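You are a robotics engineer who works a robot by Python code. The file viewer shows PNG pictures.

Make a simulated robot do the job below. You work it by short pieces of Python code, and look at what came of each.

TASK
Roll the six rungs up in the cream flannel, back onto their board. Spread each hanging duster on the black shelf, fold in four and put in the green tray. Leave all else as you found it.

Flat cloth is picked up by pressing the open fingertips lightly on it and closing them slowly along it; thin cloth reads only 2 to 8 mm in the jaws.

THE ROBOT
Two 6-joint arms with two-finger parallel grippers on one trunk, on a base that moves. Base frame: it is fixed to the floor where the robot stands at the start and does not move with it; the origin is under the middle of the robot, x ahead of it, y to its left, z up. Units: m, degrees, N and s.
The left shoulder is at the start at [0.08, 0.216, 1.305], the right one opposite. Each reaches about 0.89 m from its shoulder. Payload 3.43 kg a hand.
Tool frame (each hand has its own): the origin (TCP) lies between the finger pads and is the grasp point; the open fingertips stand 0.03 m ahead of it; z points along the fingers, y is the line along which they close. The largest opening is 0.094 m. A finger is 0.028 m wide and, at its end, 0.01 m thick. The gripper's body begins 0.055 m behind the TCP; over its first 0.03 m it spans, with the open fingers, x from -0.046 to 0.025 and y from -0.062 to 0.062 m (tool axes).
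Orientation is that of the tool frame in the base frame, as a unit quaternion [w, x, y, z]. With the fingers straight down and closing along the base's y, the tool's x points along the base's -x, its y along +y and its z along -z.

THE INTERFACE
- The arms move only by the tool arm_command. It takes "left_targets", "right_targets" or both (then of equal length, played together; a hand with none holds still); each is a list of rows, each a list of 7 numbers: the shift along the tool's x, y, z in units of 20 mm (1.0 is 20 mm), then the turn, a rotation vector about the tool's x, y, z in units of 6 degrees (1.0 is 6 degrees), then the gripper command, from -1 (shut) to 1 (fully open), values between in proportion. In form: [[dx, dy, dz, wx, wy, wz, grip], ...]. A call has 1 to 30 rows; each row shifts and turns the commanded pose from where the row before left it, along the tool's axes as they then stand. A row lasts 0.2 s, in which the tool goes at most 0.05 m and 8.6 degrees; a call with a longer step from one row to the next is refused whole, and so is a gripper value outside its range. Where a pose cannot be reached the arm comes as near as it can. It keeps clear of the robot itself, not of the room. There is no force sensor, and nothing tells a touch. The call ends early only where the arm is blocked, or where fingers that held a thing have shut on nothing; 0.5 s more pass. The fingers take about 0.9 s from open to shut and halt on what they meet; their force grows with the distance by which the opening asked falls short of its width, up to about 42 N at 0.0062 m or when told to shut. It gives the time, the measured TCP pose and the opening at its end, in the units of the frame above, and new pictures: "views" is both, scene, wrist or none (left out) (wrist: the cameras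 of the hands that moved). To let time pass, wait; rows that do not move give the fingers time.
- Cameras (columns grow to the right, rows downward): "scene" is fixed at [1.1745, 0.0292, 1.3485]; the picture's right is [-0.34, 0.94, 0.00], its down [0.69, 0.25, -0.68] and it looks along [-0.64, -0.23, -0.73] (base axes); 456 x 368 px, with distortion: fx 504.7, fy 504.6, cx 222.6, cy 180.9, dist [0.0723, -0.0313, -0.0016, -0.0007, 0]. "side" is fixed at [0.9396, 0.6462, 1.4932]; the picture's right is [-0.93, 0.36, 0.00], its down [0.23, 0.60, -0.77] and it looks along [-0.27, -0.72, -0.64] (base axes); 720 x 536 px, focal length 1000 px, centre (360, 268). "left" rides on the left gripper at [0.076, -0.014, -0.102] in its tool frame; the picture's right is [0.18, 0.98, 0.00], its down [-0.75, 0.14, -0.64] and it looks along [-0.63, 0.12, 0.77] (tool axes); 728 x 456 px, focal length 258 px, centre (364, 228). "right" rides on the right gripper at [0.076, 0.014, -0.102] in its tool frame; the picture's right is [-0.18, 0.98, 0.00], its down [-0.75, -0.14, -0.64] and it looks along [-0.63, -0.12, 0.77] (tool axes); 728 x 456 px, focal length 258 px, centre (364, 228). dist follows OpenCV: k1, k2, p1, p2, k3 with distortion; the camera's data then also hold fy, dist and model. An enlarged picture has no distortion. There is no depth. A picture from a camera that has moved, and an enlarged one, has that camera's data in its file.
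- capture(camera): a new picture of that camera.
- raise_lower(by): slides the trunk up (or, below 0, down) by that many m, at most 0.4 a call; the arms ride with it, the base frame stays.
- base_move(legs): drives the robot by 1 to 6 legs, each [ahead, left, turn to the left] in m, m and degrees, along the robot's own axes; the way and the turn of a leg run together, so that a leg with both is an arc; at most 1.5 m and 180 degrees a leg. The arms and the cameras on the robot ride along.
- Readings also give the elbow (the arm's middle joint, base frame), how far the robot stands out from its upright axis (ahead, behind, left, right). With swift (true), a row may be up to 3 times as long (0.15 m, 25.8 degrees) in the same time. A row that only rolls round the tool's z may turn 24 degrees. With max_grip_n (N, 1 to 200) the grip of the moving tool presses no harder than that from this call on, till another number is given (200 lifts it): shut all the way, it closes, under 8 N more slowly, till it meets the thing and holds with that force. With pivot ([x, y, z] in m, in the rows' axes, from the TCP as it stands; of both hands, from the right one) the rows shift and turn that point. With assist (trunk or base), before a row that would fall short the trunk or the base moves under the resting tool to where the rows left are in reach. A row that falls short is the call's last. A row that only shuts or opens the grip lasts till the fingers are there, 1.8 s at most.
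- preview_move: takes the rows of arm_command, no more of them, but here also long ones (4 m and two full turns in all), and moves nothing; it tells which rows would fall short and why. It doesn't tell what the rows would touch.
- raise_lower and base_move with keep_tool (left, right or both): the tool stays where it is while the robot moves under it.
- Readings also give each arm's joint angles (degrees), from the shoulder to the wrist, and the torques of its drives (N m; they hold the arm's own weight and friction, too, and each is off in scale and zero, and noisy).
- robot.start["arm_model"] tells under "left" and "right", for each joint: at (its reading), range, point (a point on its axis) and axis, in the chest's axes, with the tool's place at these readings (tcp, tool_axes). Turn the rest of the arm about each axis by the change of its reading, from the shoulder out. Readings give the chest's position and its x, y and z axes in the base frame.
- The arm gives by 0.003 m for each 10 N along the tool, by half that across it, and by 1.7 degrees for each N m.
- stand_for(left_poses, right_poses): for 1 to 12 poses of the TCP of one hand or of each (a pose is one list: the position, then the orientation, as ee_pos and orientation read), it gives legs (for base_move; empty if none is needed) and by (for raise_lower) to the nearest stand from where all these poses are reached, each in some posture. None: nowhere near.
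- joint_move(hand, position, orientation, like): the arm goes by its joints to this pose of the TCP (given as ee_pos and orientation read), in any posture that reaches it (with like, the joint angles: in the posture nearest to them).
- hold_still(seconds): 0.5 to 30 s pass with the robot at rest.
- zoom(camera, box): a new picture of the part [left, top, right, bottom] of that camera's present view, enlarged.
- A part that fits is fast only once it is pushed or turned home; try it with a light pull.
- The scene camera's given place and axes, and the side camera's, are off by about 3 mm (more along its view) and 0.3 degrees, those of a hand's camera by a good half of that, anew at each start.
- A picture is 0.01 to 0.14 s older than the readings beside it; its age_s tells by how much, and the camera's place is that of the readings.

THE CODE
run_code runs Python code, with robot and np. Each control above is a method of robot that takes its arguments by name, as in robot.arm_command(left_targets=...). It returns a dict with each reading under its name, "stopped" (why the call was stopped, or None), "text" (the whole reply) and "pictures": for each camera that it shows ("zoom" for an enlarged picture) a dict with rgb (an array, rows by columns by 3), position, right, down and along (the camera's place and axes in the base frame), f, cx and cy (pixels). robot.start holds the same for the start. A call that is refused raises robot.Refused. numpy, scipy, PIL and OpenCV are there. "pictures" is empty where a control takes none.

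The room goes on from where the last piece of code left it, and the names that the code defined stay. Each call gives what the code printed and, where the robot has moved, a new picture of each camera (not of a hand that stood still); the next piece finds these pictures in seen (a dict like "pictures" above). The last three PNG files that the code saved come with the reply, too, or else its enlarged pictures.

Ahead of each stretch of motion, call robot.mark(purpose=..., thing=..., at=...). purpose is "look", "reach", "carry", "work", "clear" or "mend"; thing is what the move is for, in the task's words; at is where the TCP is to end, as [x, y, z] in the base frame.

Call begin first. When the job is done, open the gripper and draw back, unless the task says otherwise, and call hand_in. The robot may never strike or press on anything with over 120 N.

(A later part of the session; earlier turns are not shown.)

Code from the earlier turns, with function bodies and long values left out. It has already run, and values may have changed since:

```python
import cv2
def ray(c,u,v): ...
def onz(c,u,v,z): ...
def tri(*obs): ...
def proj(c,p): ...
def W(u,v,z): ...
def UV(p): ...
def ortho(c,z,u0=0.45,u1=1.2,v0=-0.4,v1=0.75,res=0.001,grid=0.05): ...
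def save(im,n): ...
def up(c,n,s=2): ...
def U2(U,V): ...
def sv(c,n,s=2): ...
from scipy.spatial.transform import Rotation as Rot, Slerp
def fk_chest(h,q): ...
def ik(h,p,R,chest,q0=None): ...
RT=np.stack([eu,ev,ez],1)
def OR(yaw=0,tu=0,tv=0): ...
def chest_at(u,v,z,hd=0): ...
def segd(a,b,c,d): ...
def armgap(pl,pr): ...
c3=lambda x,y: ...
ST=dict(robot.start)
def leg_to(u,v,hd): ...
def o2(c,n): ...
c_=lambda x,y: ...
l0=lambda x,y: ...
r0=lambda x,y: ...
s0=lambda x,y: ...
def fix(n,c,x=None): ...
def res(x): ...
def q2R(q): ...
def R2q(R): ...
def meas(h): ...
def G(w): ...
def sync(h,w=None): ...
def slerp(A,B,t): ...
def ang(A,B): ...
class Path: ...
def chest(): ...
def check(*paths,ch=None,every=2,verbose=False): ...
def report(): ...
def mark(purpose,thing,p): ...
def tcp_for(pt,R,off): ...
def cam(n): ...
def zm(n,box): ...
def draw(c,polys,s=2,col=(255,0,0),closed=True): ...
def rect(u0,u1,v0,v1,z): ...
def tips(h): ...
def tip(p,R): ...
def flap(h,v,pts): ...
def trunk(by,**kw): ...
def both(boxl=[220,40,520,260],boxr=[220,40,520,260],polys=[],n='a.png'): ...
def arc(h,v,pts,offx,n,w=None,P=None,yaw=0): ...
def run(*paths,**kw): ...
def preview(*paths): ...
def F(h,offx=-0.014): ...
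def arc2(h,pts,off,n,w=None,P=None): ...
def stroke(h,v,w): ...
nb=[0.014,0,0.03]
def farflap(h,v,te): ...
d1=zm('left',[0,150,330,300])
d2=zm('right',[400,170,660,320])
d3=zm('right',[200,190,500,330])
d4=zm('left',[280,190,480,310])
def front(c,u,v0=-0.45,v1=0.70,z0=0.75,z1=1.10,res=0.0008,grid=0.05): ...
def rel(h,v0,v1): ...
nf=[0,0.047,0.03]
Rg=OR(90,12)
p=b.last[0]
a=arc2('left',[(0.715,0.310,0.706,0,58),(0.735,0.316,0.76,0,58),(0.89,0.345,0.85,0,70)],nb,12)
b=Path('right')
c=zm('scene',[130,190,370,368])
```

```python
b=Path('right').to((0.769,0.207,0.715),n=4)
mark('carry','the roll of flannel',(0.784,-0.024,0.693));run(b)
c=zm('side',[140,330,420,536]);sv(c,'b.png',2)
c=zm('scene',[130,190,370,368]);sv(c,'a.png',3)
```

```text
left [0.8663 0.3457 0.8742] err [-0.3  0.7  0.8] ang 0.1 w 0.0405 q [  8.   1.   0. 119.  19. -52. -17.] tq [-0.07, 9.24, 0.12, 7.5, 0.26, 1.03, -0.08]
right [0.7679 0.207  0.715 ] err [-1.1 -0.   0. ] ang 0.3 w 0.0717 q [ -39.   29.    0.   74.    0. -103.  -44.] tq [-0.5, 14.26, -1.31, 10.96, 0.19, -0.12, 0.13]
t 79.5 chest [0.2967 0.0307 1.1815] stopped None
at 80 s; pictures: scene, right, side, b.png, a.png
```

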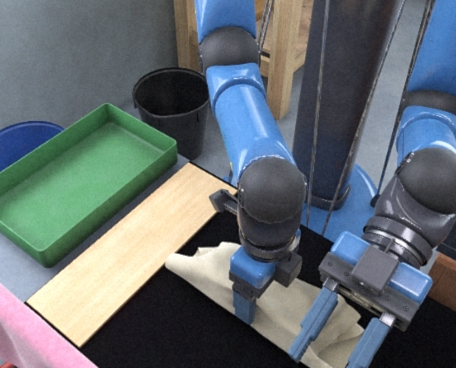

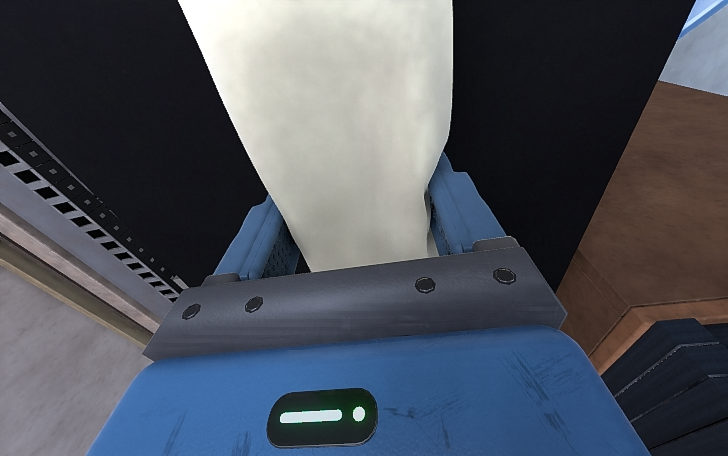

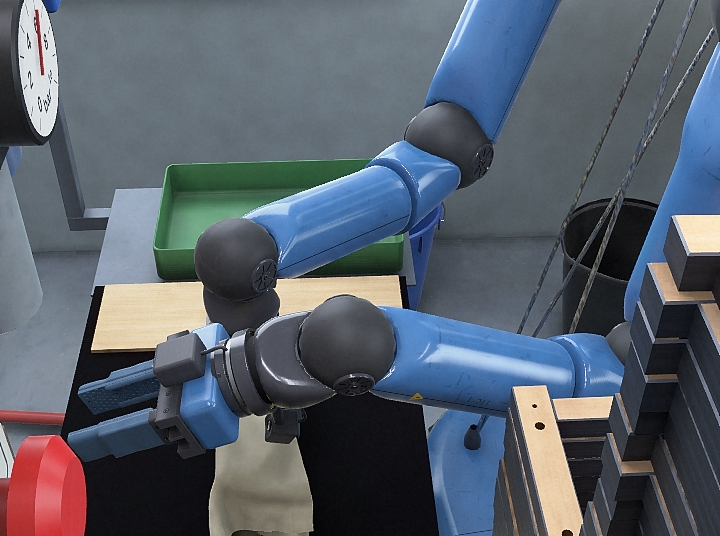

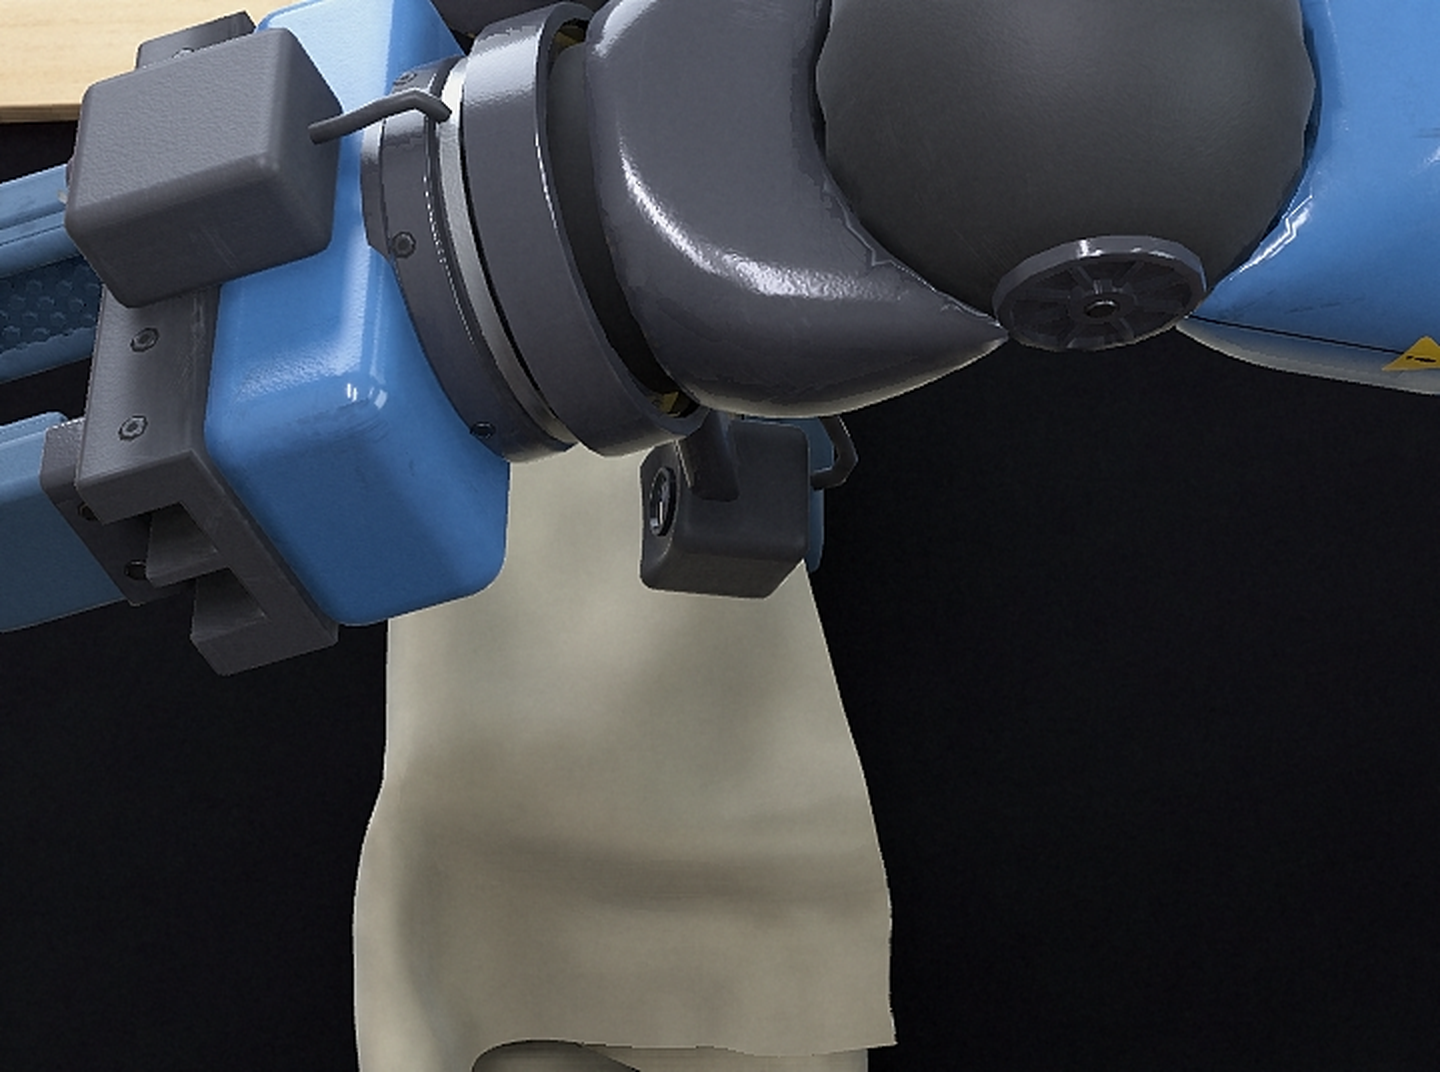

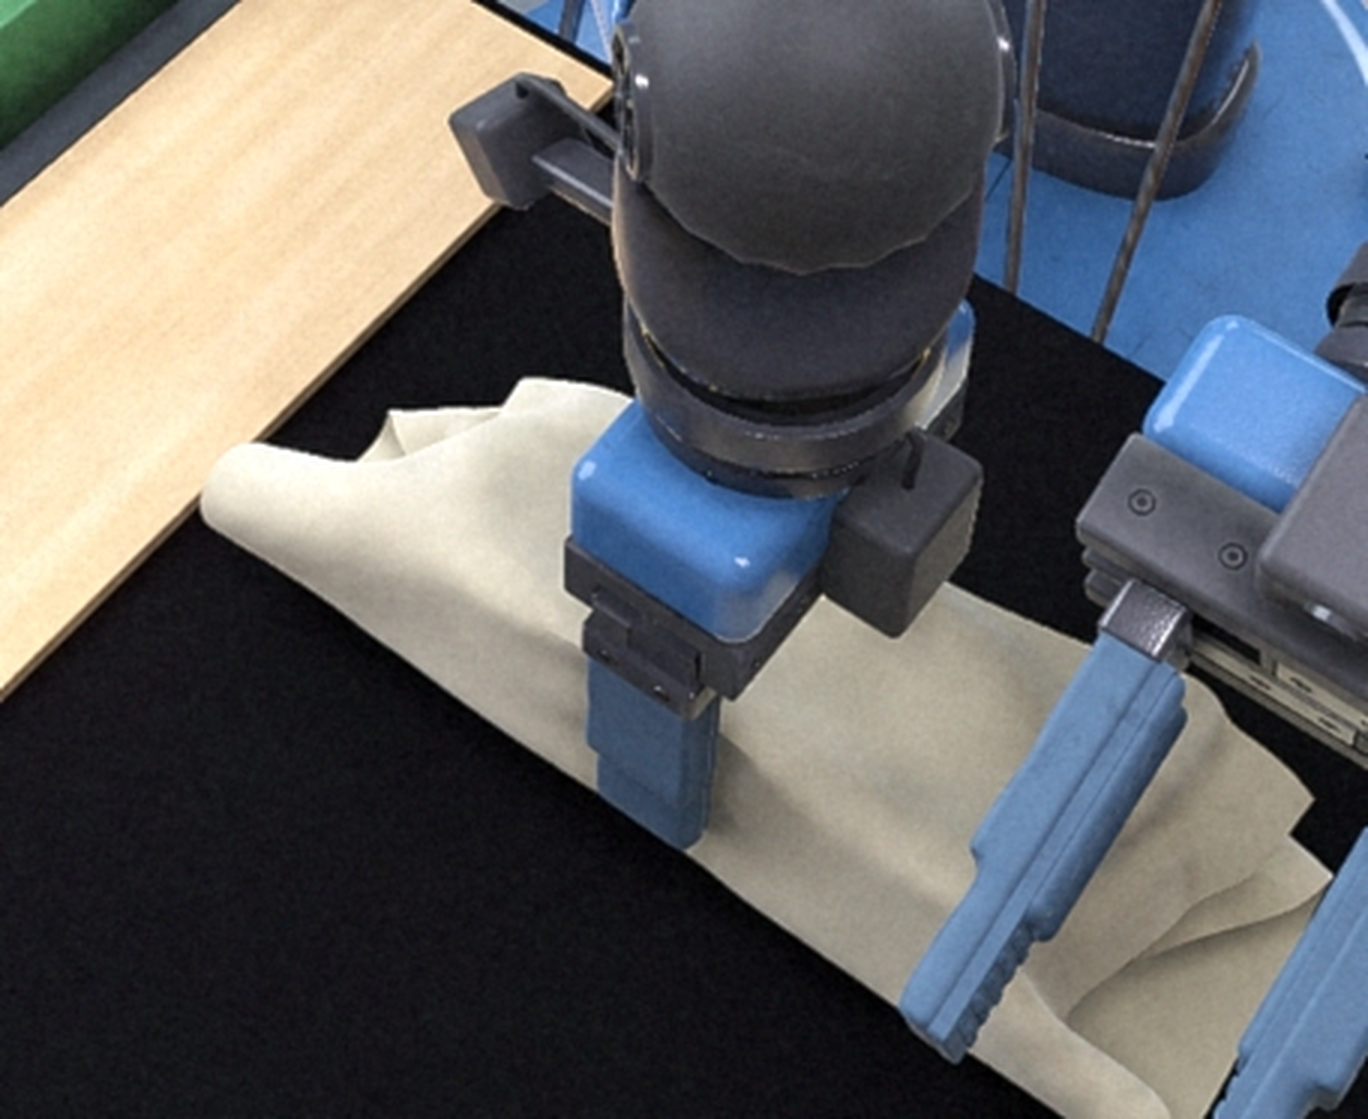

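```python
b=Path('right').to((0.784,-0.024,0.712),OR(0),via=[(0.769,0.19,0.745),(0.784,-0.01,0.745)],rspan=(0,0.85),n=17).to((0.784,-0.024,0.698),n=2)
check(b,every=3);preview(b)
```

```text
rows 19 ik err {'left': np.float64(0.0), 'right': np.float64(0.0)} arm gap 0.138 stack 0.07 end q {'right': [-14.0, 10.0, 0.0, 100.0, 0.0, -110.0, 21.0]}
every row is in reach
at 80 s; pictures: scene, side
```

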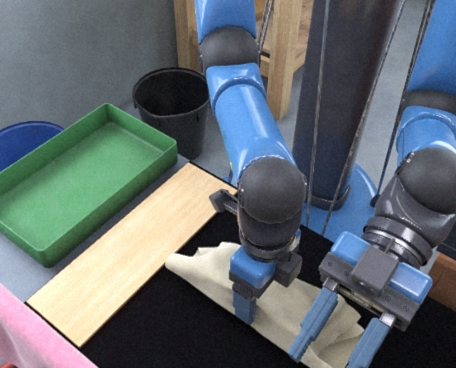

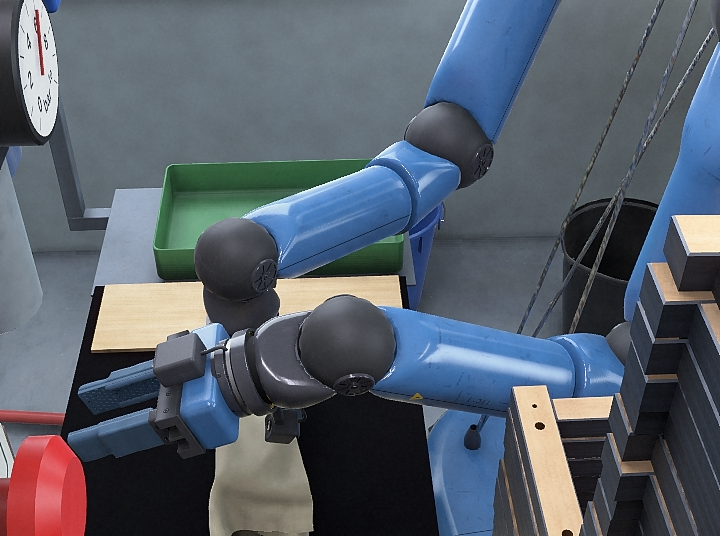

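```python
mark('carry','the roll of flannel',b.last[0]);run(b)
c=zm('side',[70,190,430,420]);sv(c,'b.png',2)
c=zm('scene',[10,140,270,350]);sv(c,'a.png',3)
```

```text
left [0.8657 0.3454 0.8745] err [-0.9  0.4  1.1] ang 0.1 w 0.0405 q [  8.   1.   0. 119.  19. -52. -17.] tq [-0.13, 9.1, -0.06, 7.59, 0.32, 1.1, -0.08]
right [ 0.7832 -0.0241  0.7007] err [-0.8 -0.1  2.7] ang 0.4 w 0.0709 q [ -14.   10.    0.  100.    0. -110.   21.] tq [-0.23, 6.84, -1.02, 8.06, 0.37, -0.02, 0.18]
t 84.7 chest [0.2958 0.0304 1.1817] stopped None
at 85 s; pictures: scene, right, side, b.png, a.png
```

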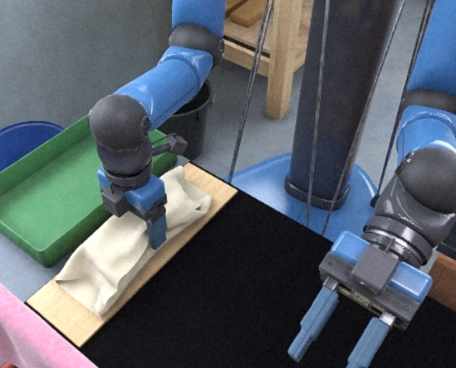

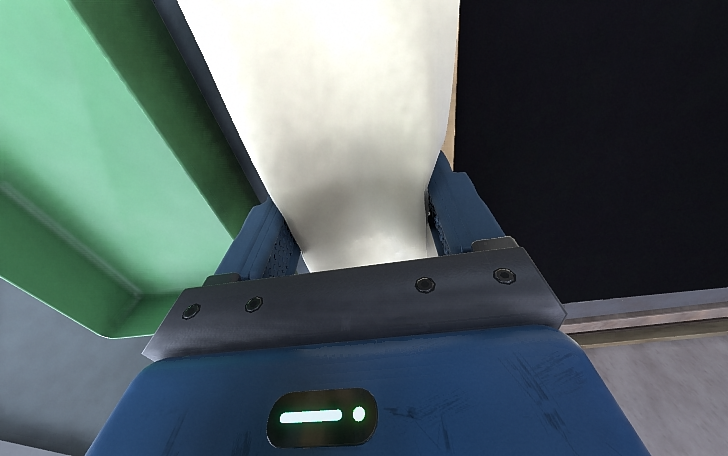

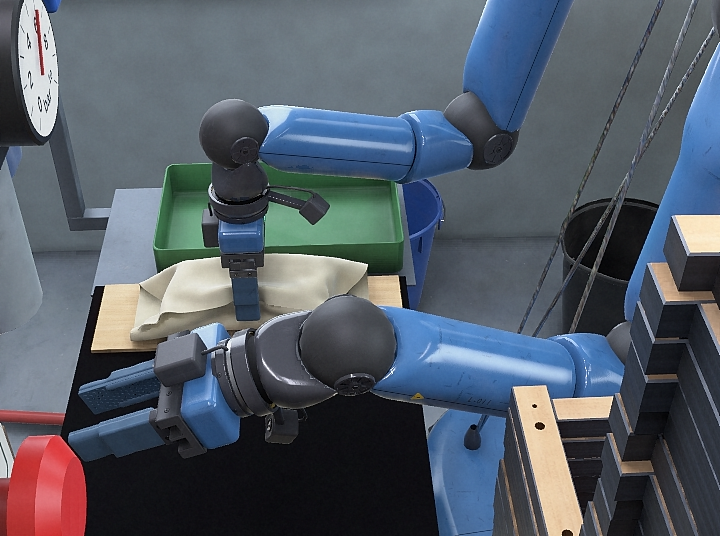

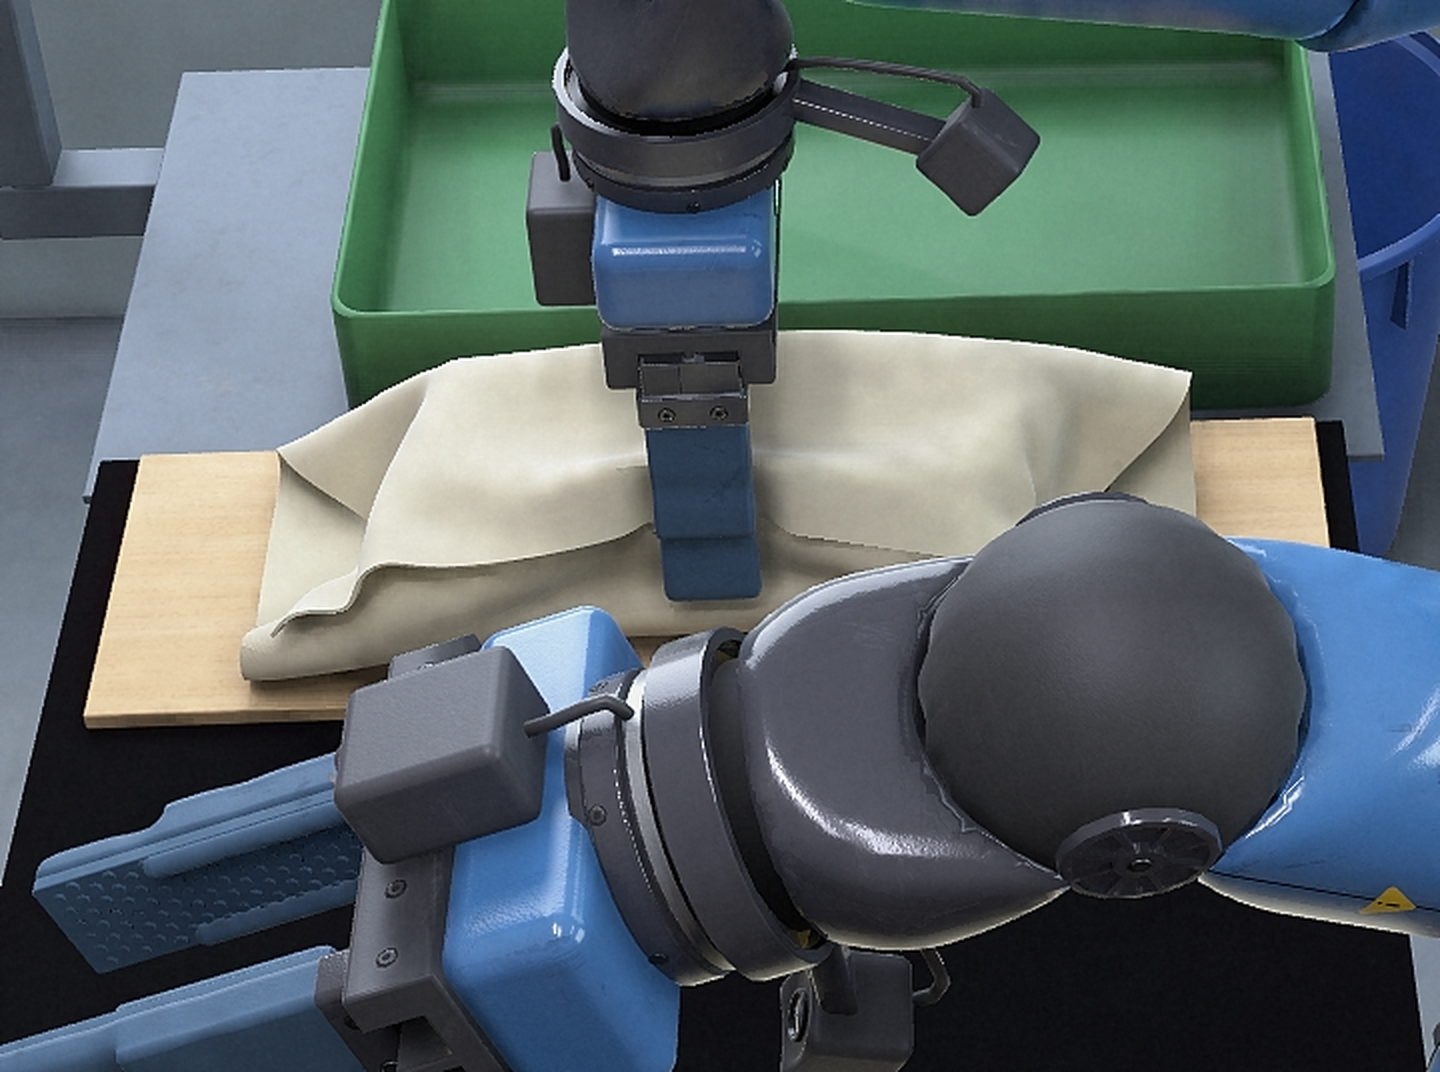

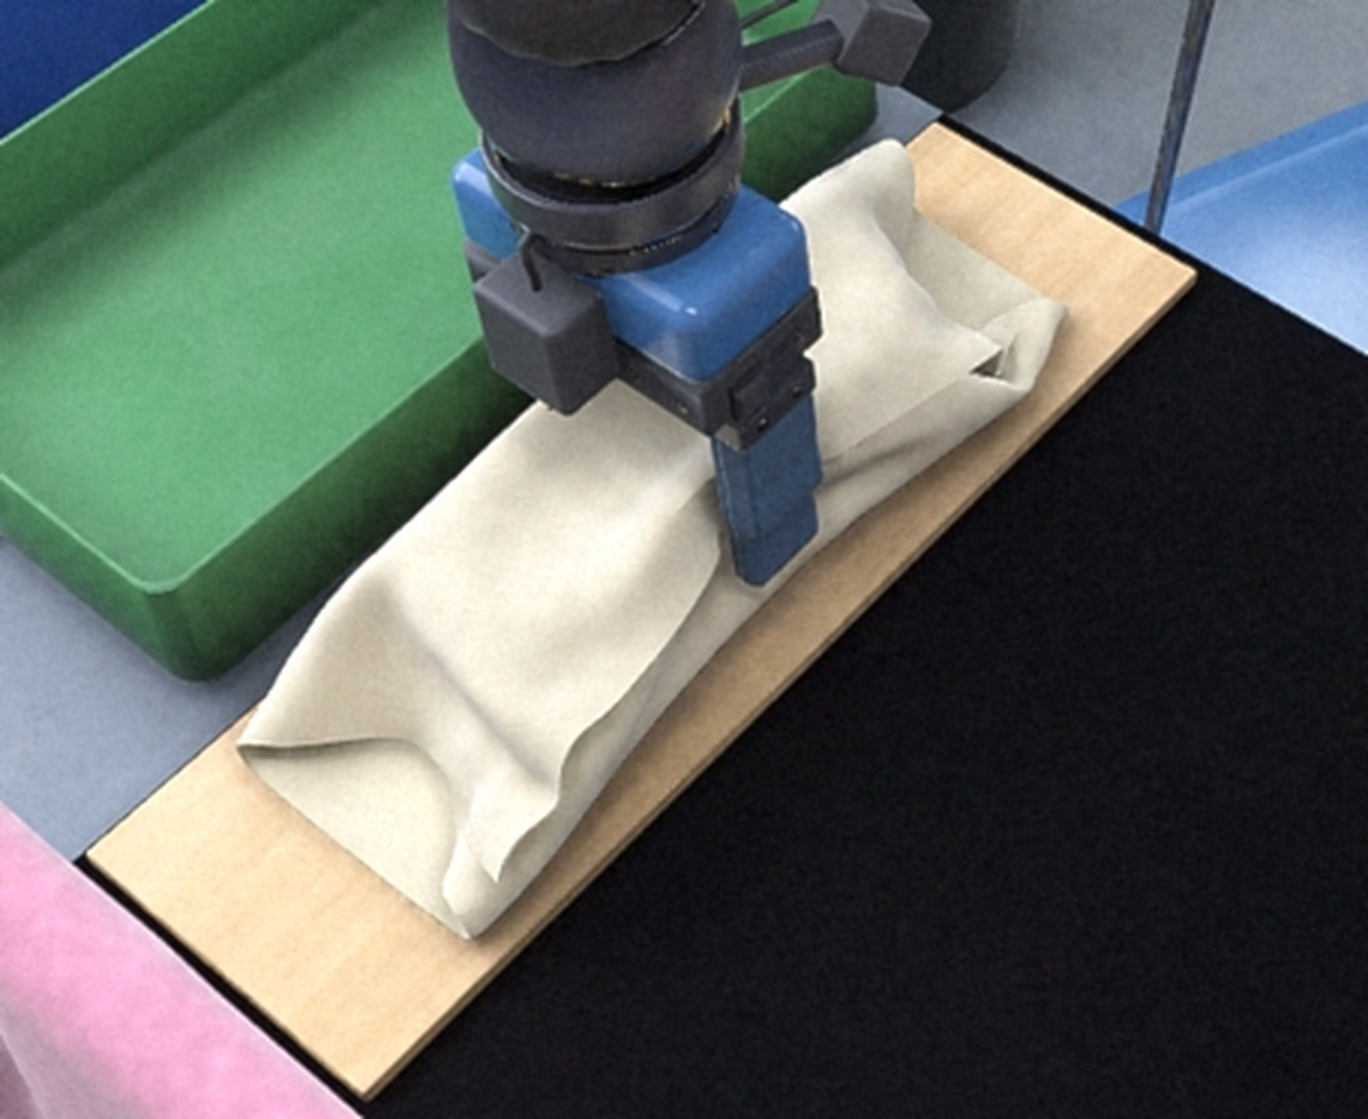

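```python
b=Path('right').to((0.784,-0.024,0.697),w=0.070,n=1).to((0.784,-0.024,0.694),w=0.078,n=2).to((0.784,-0.020,0.694),w=0.094,n=3).wait(1).to((0.784,-0.014,0.752),OR(0,10),n=5)
check(b)
mark('clear','the roll of flannel',b.last[0]);run(b)
c=zm('side',[70,190,430,420]);sv(c,'b.png',2)
c=zm('scene',[10,140,270,350]);sv(c,'a.png',3)
```

```text
rows 12 ik err {'left': np.float64(0.0), 'right': np.float64(0.0)} arm gap 0.359 stack 0.071 end q {'right': [-18.0, 8.0, 0.0, 112.0, -4.0, -111.0, 23.0]}
left [0.866  0.3456 0.8741] err [-0.6  0.6  0.7] ang 0.1 w 0.0405 q [  8.   1.   0. 119.  19. -52. -17.] tq [0.2, 9.51, 0.18, 7.96, 0.26, 0.98, -0.08]
right [ 0.7831 -0.0138  0.7522] err [-0.9  0.2  0.2] ang 0.4 w 0.094 q [ -18.    8.    0.  112.   -4. -111.   23.] tq [-0.42, 7.64, -1.2, 9.84, 0.19, 0.18, 0.08]
t 88.0 chest [0.2962 0.0307 1.1815] stopped None
at 88 s; pictures: scene, right, side, b.png, a.png
```

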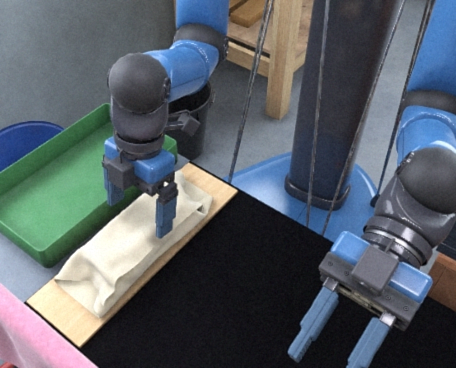

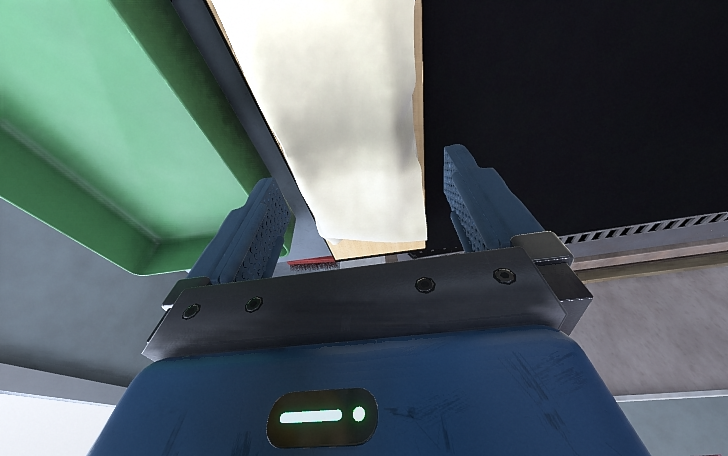

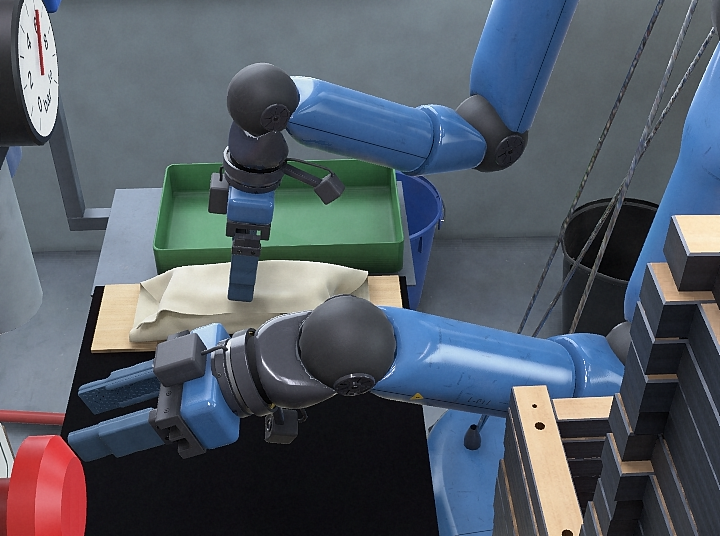

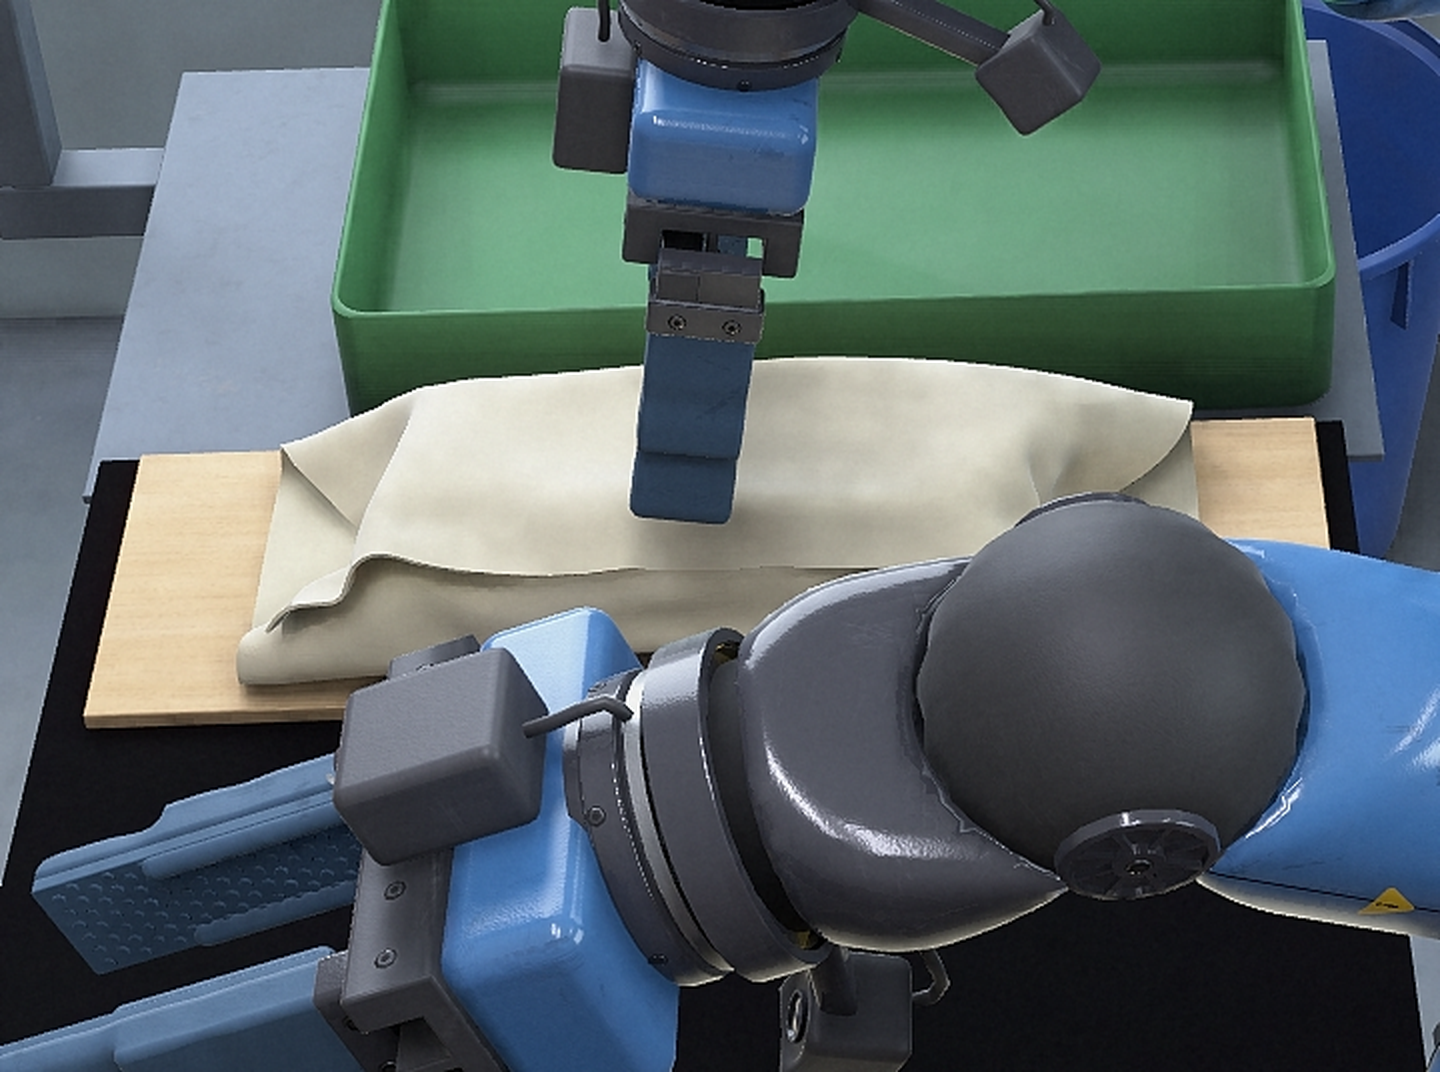

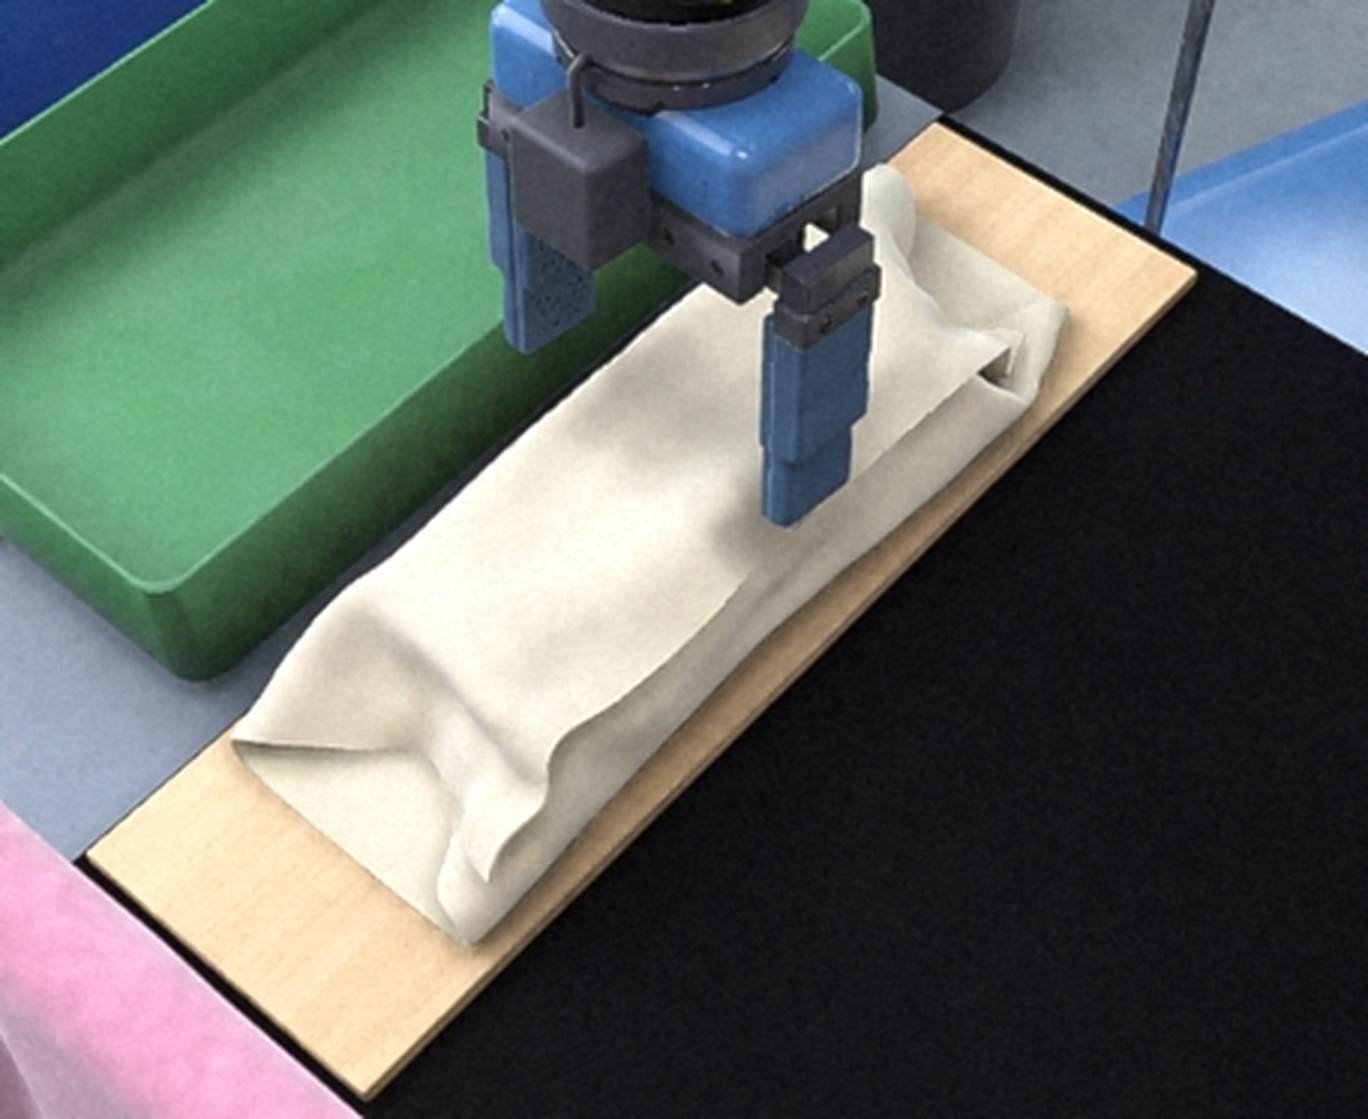

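```python
e1=zm('left',[200,100,380,260]);e2=zm('left',[0,60,220,250]);e3=zm('left',[380,120,560,280])
def flip(c,n,s=2): save(cv2.resize(c['rgb'][::-1,::-1],None,fx=s,fy=s,interpolation=cv2.INTER_CUBIC),n)
flip(e1,'a.png');flip(e2,'b.png')
save(np.vstack([front(c,1.035,v0=-0.28,v1=0.55,z0=0.82,z1=0.92,res=0.00058,grid=0.02) for c in (d1,d2,d3,d4,cam('left'))]),'c.png')
print([UV(c['position']) for c in (d1,d2,e1)])
```

```text
[array([0.5814, 0.2948, 0.6922]), array([0.5826, 0.1122, 0.6949]), array([0.7431, 0.3312, 0.8386])]
at 88 s; pictures: a.png, b.png, c.png
```

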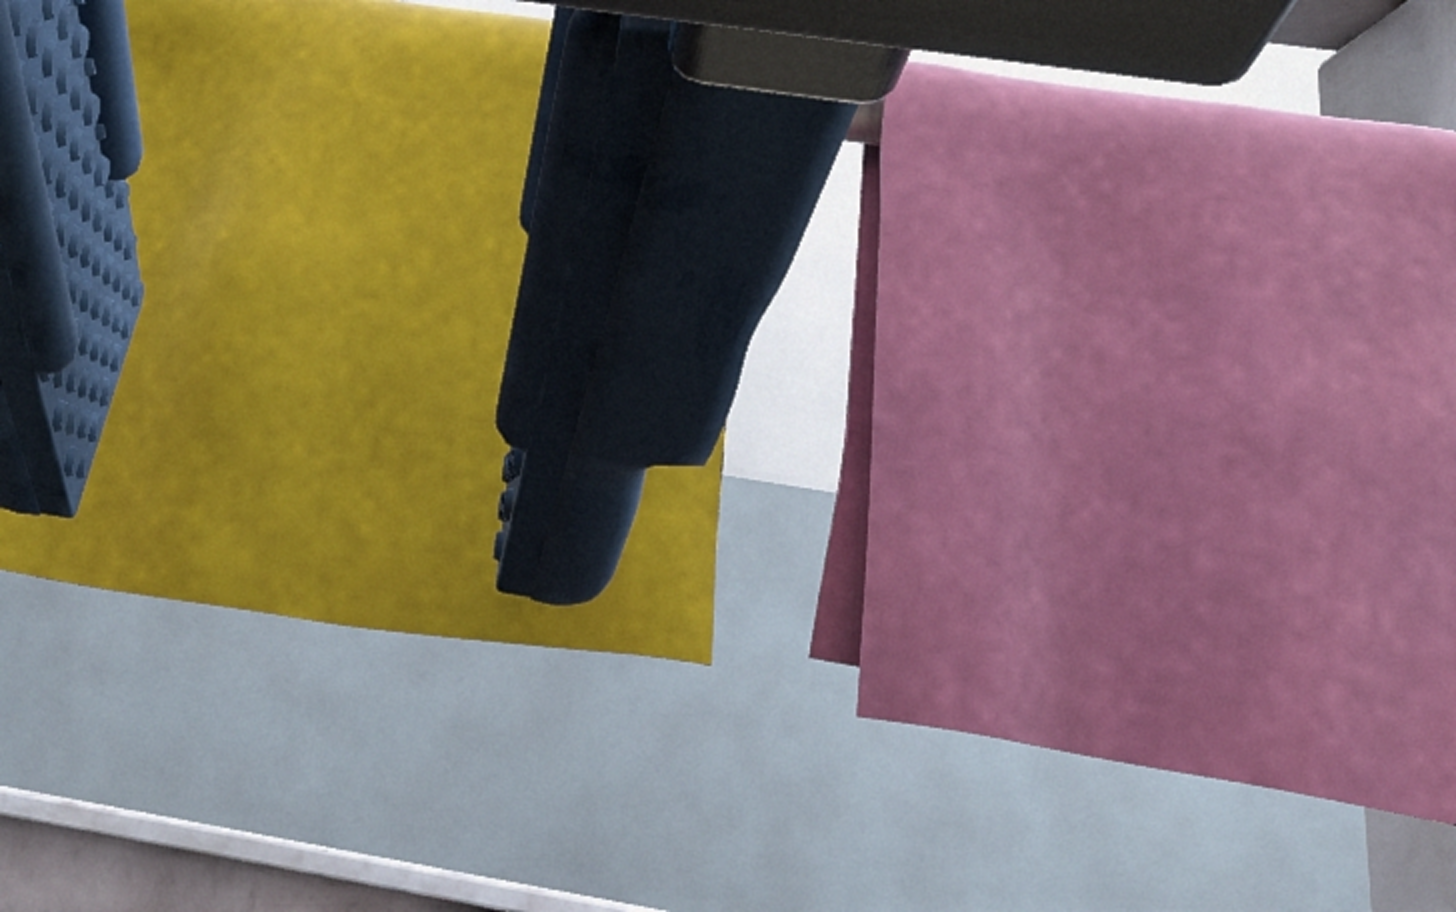

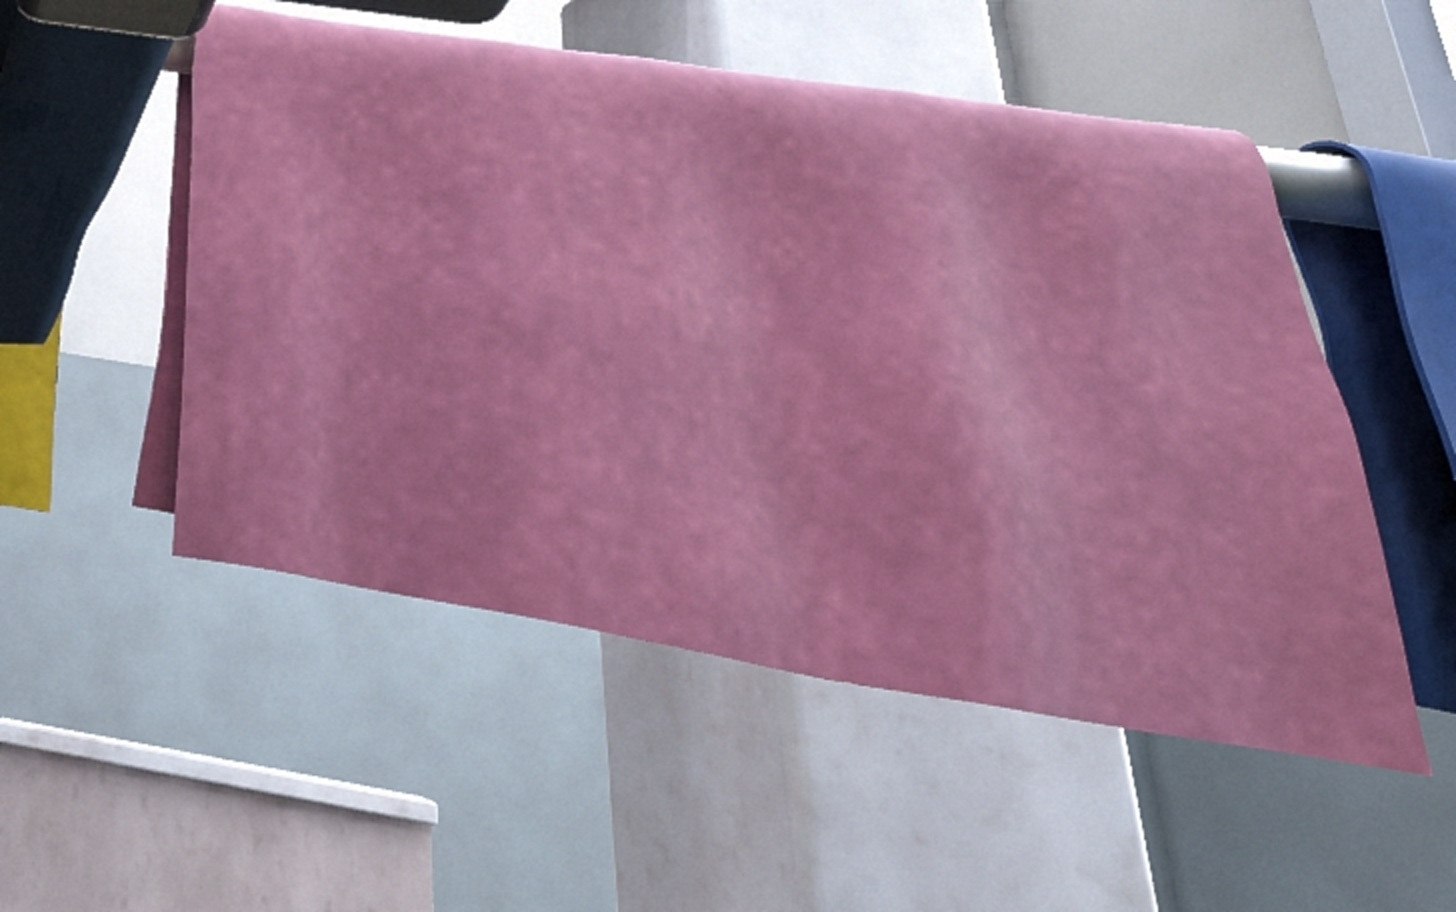

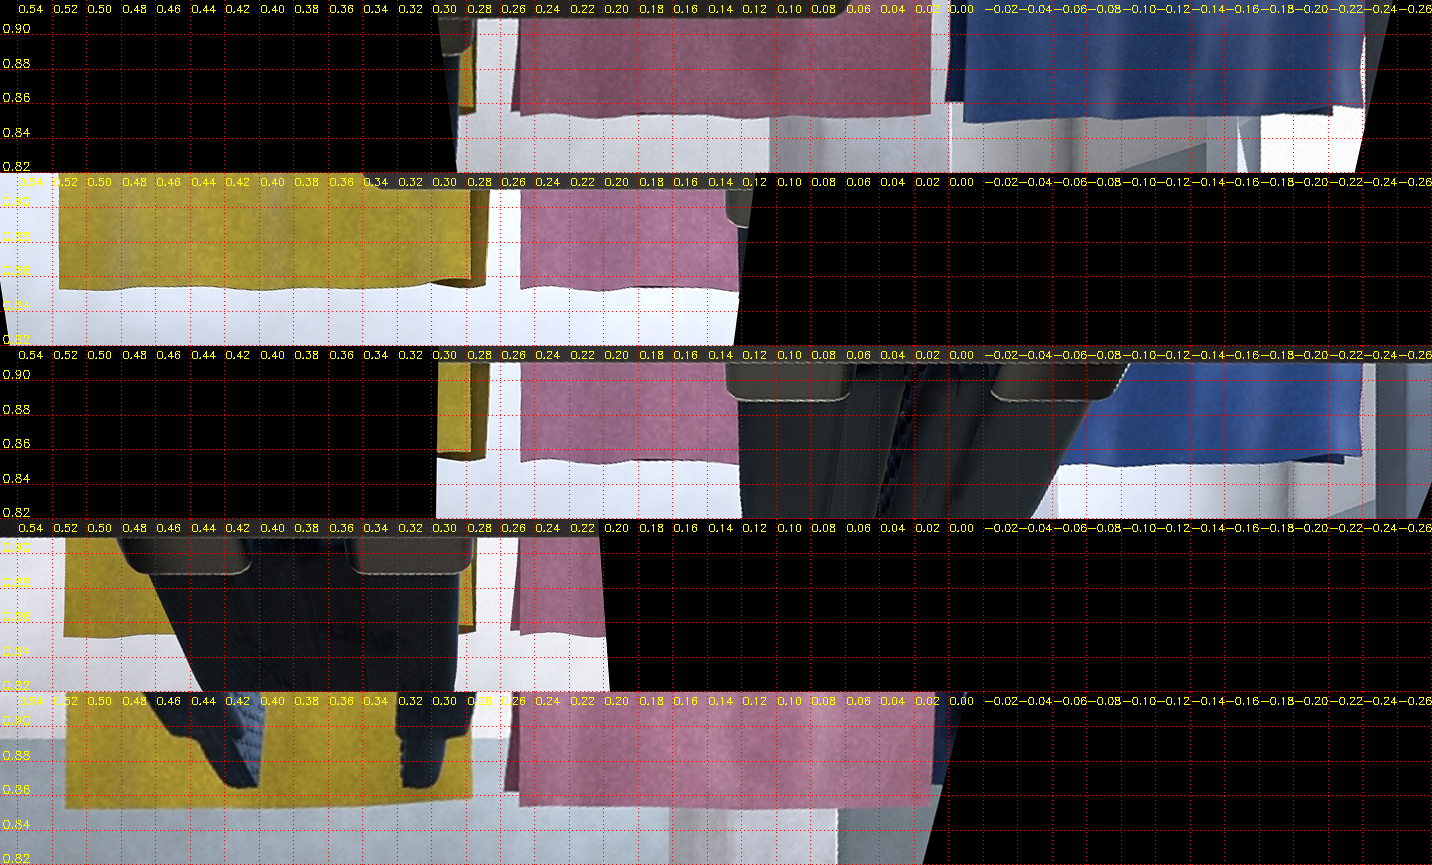

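```python
def OY(yaw,tu,az=0): return Rot.from_euler('z',az,degrees=True).as_matrix()@OR(yaw,tu)
def sim(P,ch=None,q0=None,every=3):
    ch=ch or chest();q=ST[P.h+'_joint angles'] if q0 is None else q0;Q=[];E=[];out=[]
    for i,(p,R,_) in enumerate(P.P):
        q,e,pts=ik(P.h,RT@p,R,ch,q);Q.append(q);E.append(e)
        if every and (i%every==0 or i==len(P)): print('  ',i,p.round(3),q.round(),round(e,1),'elbow',(pts[3]@RT).round(2))
    Q=np.array(Q);print(P.h,'max step',np.abs(np.diff(Q,axis=0)).max(0).round(),'err',round(max(E),1),'J5',Q[:,4].min().round(),Q[:,4].max().round(),'J7',Q[:,6].min().round(),Q[:,6].max().round());return q
T0=[0,0,0.03]
def duster_path(h,vg,vl,yaw,az=0,az2=0):
    P=Path(h).to((1.0,vg,0.865),OY(yaw,118,az),via=[(0.85,vg,0.85)],n=20)
    arc2(h,[(0.90,(vg+vl)/2,0.93,OY(yaw,95,(az+az2)/2)),(0.76,vl,0.94,OY(yaw,65,az2))],T0,12,P=P)
    arc2(h,[(0.76,vl,0.86,OY(yaw,50,az2/2)),(0.85,vl,0.73,OY(yaw,25)),(0.94,vl,0.65,OY(yaw,8))],T0,12,P=P)
    return P
for h,vg,vl,yaw,az in [('left',0.229,0.29,-90,0),('right',0.029,0.09,90,0),('right',0.029,0.09,90,25)]:
    print(h,yaw,az);sim(duster_path(h,vg,vl,yaw,az,az),every=4)
```

```text
left -90 0
   0 [0.867 0.345 0.873] [  8.   1.   0. 118.  19. -52. -17.] 0.0 elbow [0.39 0.27 0.82]
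   4 [0.865 0.313 0.867] [ -1.  -4.   0. 117.   0. -34. -19.] 0.0 elbow [0.36 0.26 0.82]
   8 [0.881 0.27  0.861] [-10.  -4.   0. 109. -39. -21.   1.] 0.0 elbow [0.36 0.25 0.82]
   12 [0.922 0.241 0.859] [-15.   3.   0.  94. -97. -17.  42.] 0.0 elbow [0.41 0.25 0.82]
   16 [0.967 0.231 0.862] [ -13.   12.    0.   77. -149.  -24.   76.] 0.0 elbow [0.46 0.24 0.83]
   20 [1.    0.229 0.865] [ -13.   20.    0.   62. -164.  -35.   74.] 16.5 elbow [0.51 0.24 0.85]
   24 [0.92  0.248 0.907] [  -8.    3.    0.  100. -129.   -1.   39.] 0.0 elbow [0.4  0.25 0.82]
   28 [0.811 0.273 0.943] [   0.   -9.    0.  134. -164.   43.   77.] 12.6 elbow [0.33 0.25 0.82]
   32 [0.733 0.29  0.953] [   6.  -10.    0.  147. -164.   72.   79.] 21.0 elbow [0.32 0.25 0.82]
   36 [0.745 0.29  0.859] [   7.   -8.    0.  138. -164.   86.   79.] 21.2 elbow [0.34 0.25 0.82]
   40 [0.848 0.29  0.749] [   4.   12.    0.  101. -164.   91.   80.] 40.9 elbow [0.46 0.28 0.84]
   44 [0.936 0.29  0.68 ] [   2.   36.    0.   55. -164.   83.   79.] 51.1 elbow [0.59 0.29 0.91]
left max step [ 3.  6.  0. 12. 35. 12. 36.] err 51.1 J5 -164.0 19.0 J7 -20.0 83.0
right 90 0
   0 [ 0.784 -0.014  0.752] [ -18.    8.    0.  112.   -4. -111.   23.] 0.0 elbow [ 0.48 -0.14  0.83]
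   4 [ 0.808 -0.001  0.782] [ -29.    8.    0.  112.  -29. -103.   14.] 0.0 elbow [ 0.48 -0.12  0.83]
   8 [0.85  0.013 0.817] [-34.  10.   0. 106. -50. -90.   7.] 0.0 elbow [ 0.48 -0.11  0.83]
   12 [0.905 0.024 0.844] [-34.  11.   0.  95. -70. -70.   6.] 0.0 elbow [ 0.48 -0.1   0.83]
   16 [0.96  0.028 0.859] [-28.  14.   0.  81. -98. -49.  19.] 0.0 elbow [ 0.5  -0.1   0.84]
   20 [1.    0.029 0.865] [ -19.   19.    0.   62. -146.  -44.   52.] 0.0 elbow [ 0.54 -0.11  0.85]
   24 [0.92  0.048 0.907] [-28.   5.   0.  97. -96. -34.  -2.] 0.0 elbow [ 0.46 -0.13  0.82]
   28 [0.811 0.073 0.943] [-43.   0.   0. 125. -58. -64. -45.] 0.0 elbow [ 0.43 -0.14  0.82]
   32 [0.733 0.09  0.953] [-54.   4.   0. 135. -53. -92. -55.] 0.0 elbow [ 0.43 -0.12  0.82]
   36 [0.745 0.09  0.859] [-46.   4.   0. 126. -36. -97. -52.] 0.0 elbow [ 0.44 -0.12  0.82]
   40 [0.848 0.09  0.749] [-29.  17.   0.  96. -13. -94. -57.] 0.0 elbow [ 0.52 -0.09  0.85]
   44 [0.936 0.09  0.68 ] [-20.  38.   0.  52.  -4. -83. -62.] 0.0 elbow [ 0.63 -0.06  0.92]
right max step [ 5.  5.  0. 11. 17.  9. 18.] err 0.0 J5 -146.0 -4.0 J7 -62.0 52.0
right 90 25
   0 [ 0.784 -0.014  0.752] [ -18.    8.    0.  112.   -4. -111.   23.] 0.0 elbow [ 0.48 -0.14  0.83]
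   4 [ 0.808 -0.001  0.782] [-28.   5.   0. 115. -26. -97.  13.] 0.0 elbow [ 0.46 -0.13  0.82]
   8 [0.85  0.013 0.817] [-32.   4.   0. 112. -44. -77.   5.] 0.0 elbow [ 0.45 -0.14  0.82]
   12 [0.905 0.024 0.844] [-29.   3.   0. 103. -62. -49.   4.] 0.0 elbow [ 0.45 -0.14  0.82]
   16 [0.96  0.028 0.859] [ -20.    7.    0.   88. -109.  -22.   37.] 0.0 elbow [ 0.48 -0.14  0.83]
   20 [1.    0.029 0.865] [ -15.   15.    0.   71. -164.  -30.   77.] 39.3 elbow [ 0.52 -0.12  0.84]
   24 [0.921 0.039 0.907] [-14.   1.   0. 102. -88.   4.  -1.] 0.0 elbow [ 0.44 -0.16  0.82]
   28 [0.813 0.059 0.943] [ -16.   -8.    0.  132. -164.   41.   78.] 34.2 elbow [ 0.39 -0.18  0.82]
   32 [0.735 0.079 0.953] [ -19.   -8.    0.  146. -164.   72.   86.] 62.4 elbow [ 0.39 -0.18  0.82]
   36 [0.745 0.086 0.861] [ -18.   -4.    0.  134. -164.   84.   99.] 96.7 elbow [ 0.41 -0.17  0.82]
   40 [0.846 0.09  0.75 ] [ -16.   15.    0.   98. -164.   92.  112.] 88.0 elbow [ 0.52 -0.12  0.84]
   44 [0.936 0.09  0.68 ] [ -13.   38.    0.   51. -164.   81.  108.] 65.1 elbow [ 0.64 -0.09  0.92]
right max step [ 3.  6.  0. 12. 76. 12. 76.] err 96.7 J5 -164.0 -4.0 J7 -1.0 112.0
at 88 s; pictures: none, as the robot has not moved
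```

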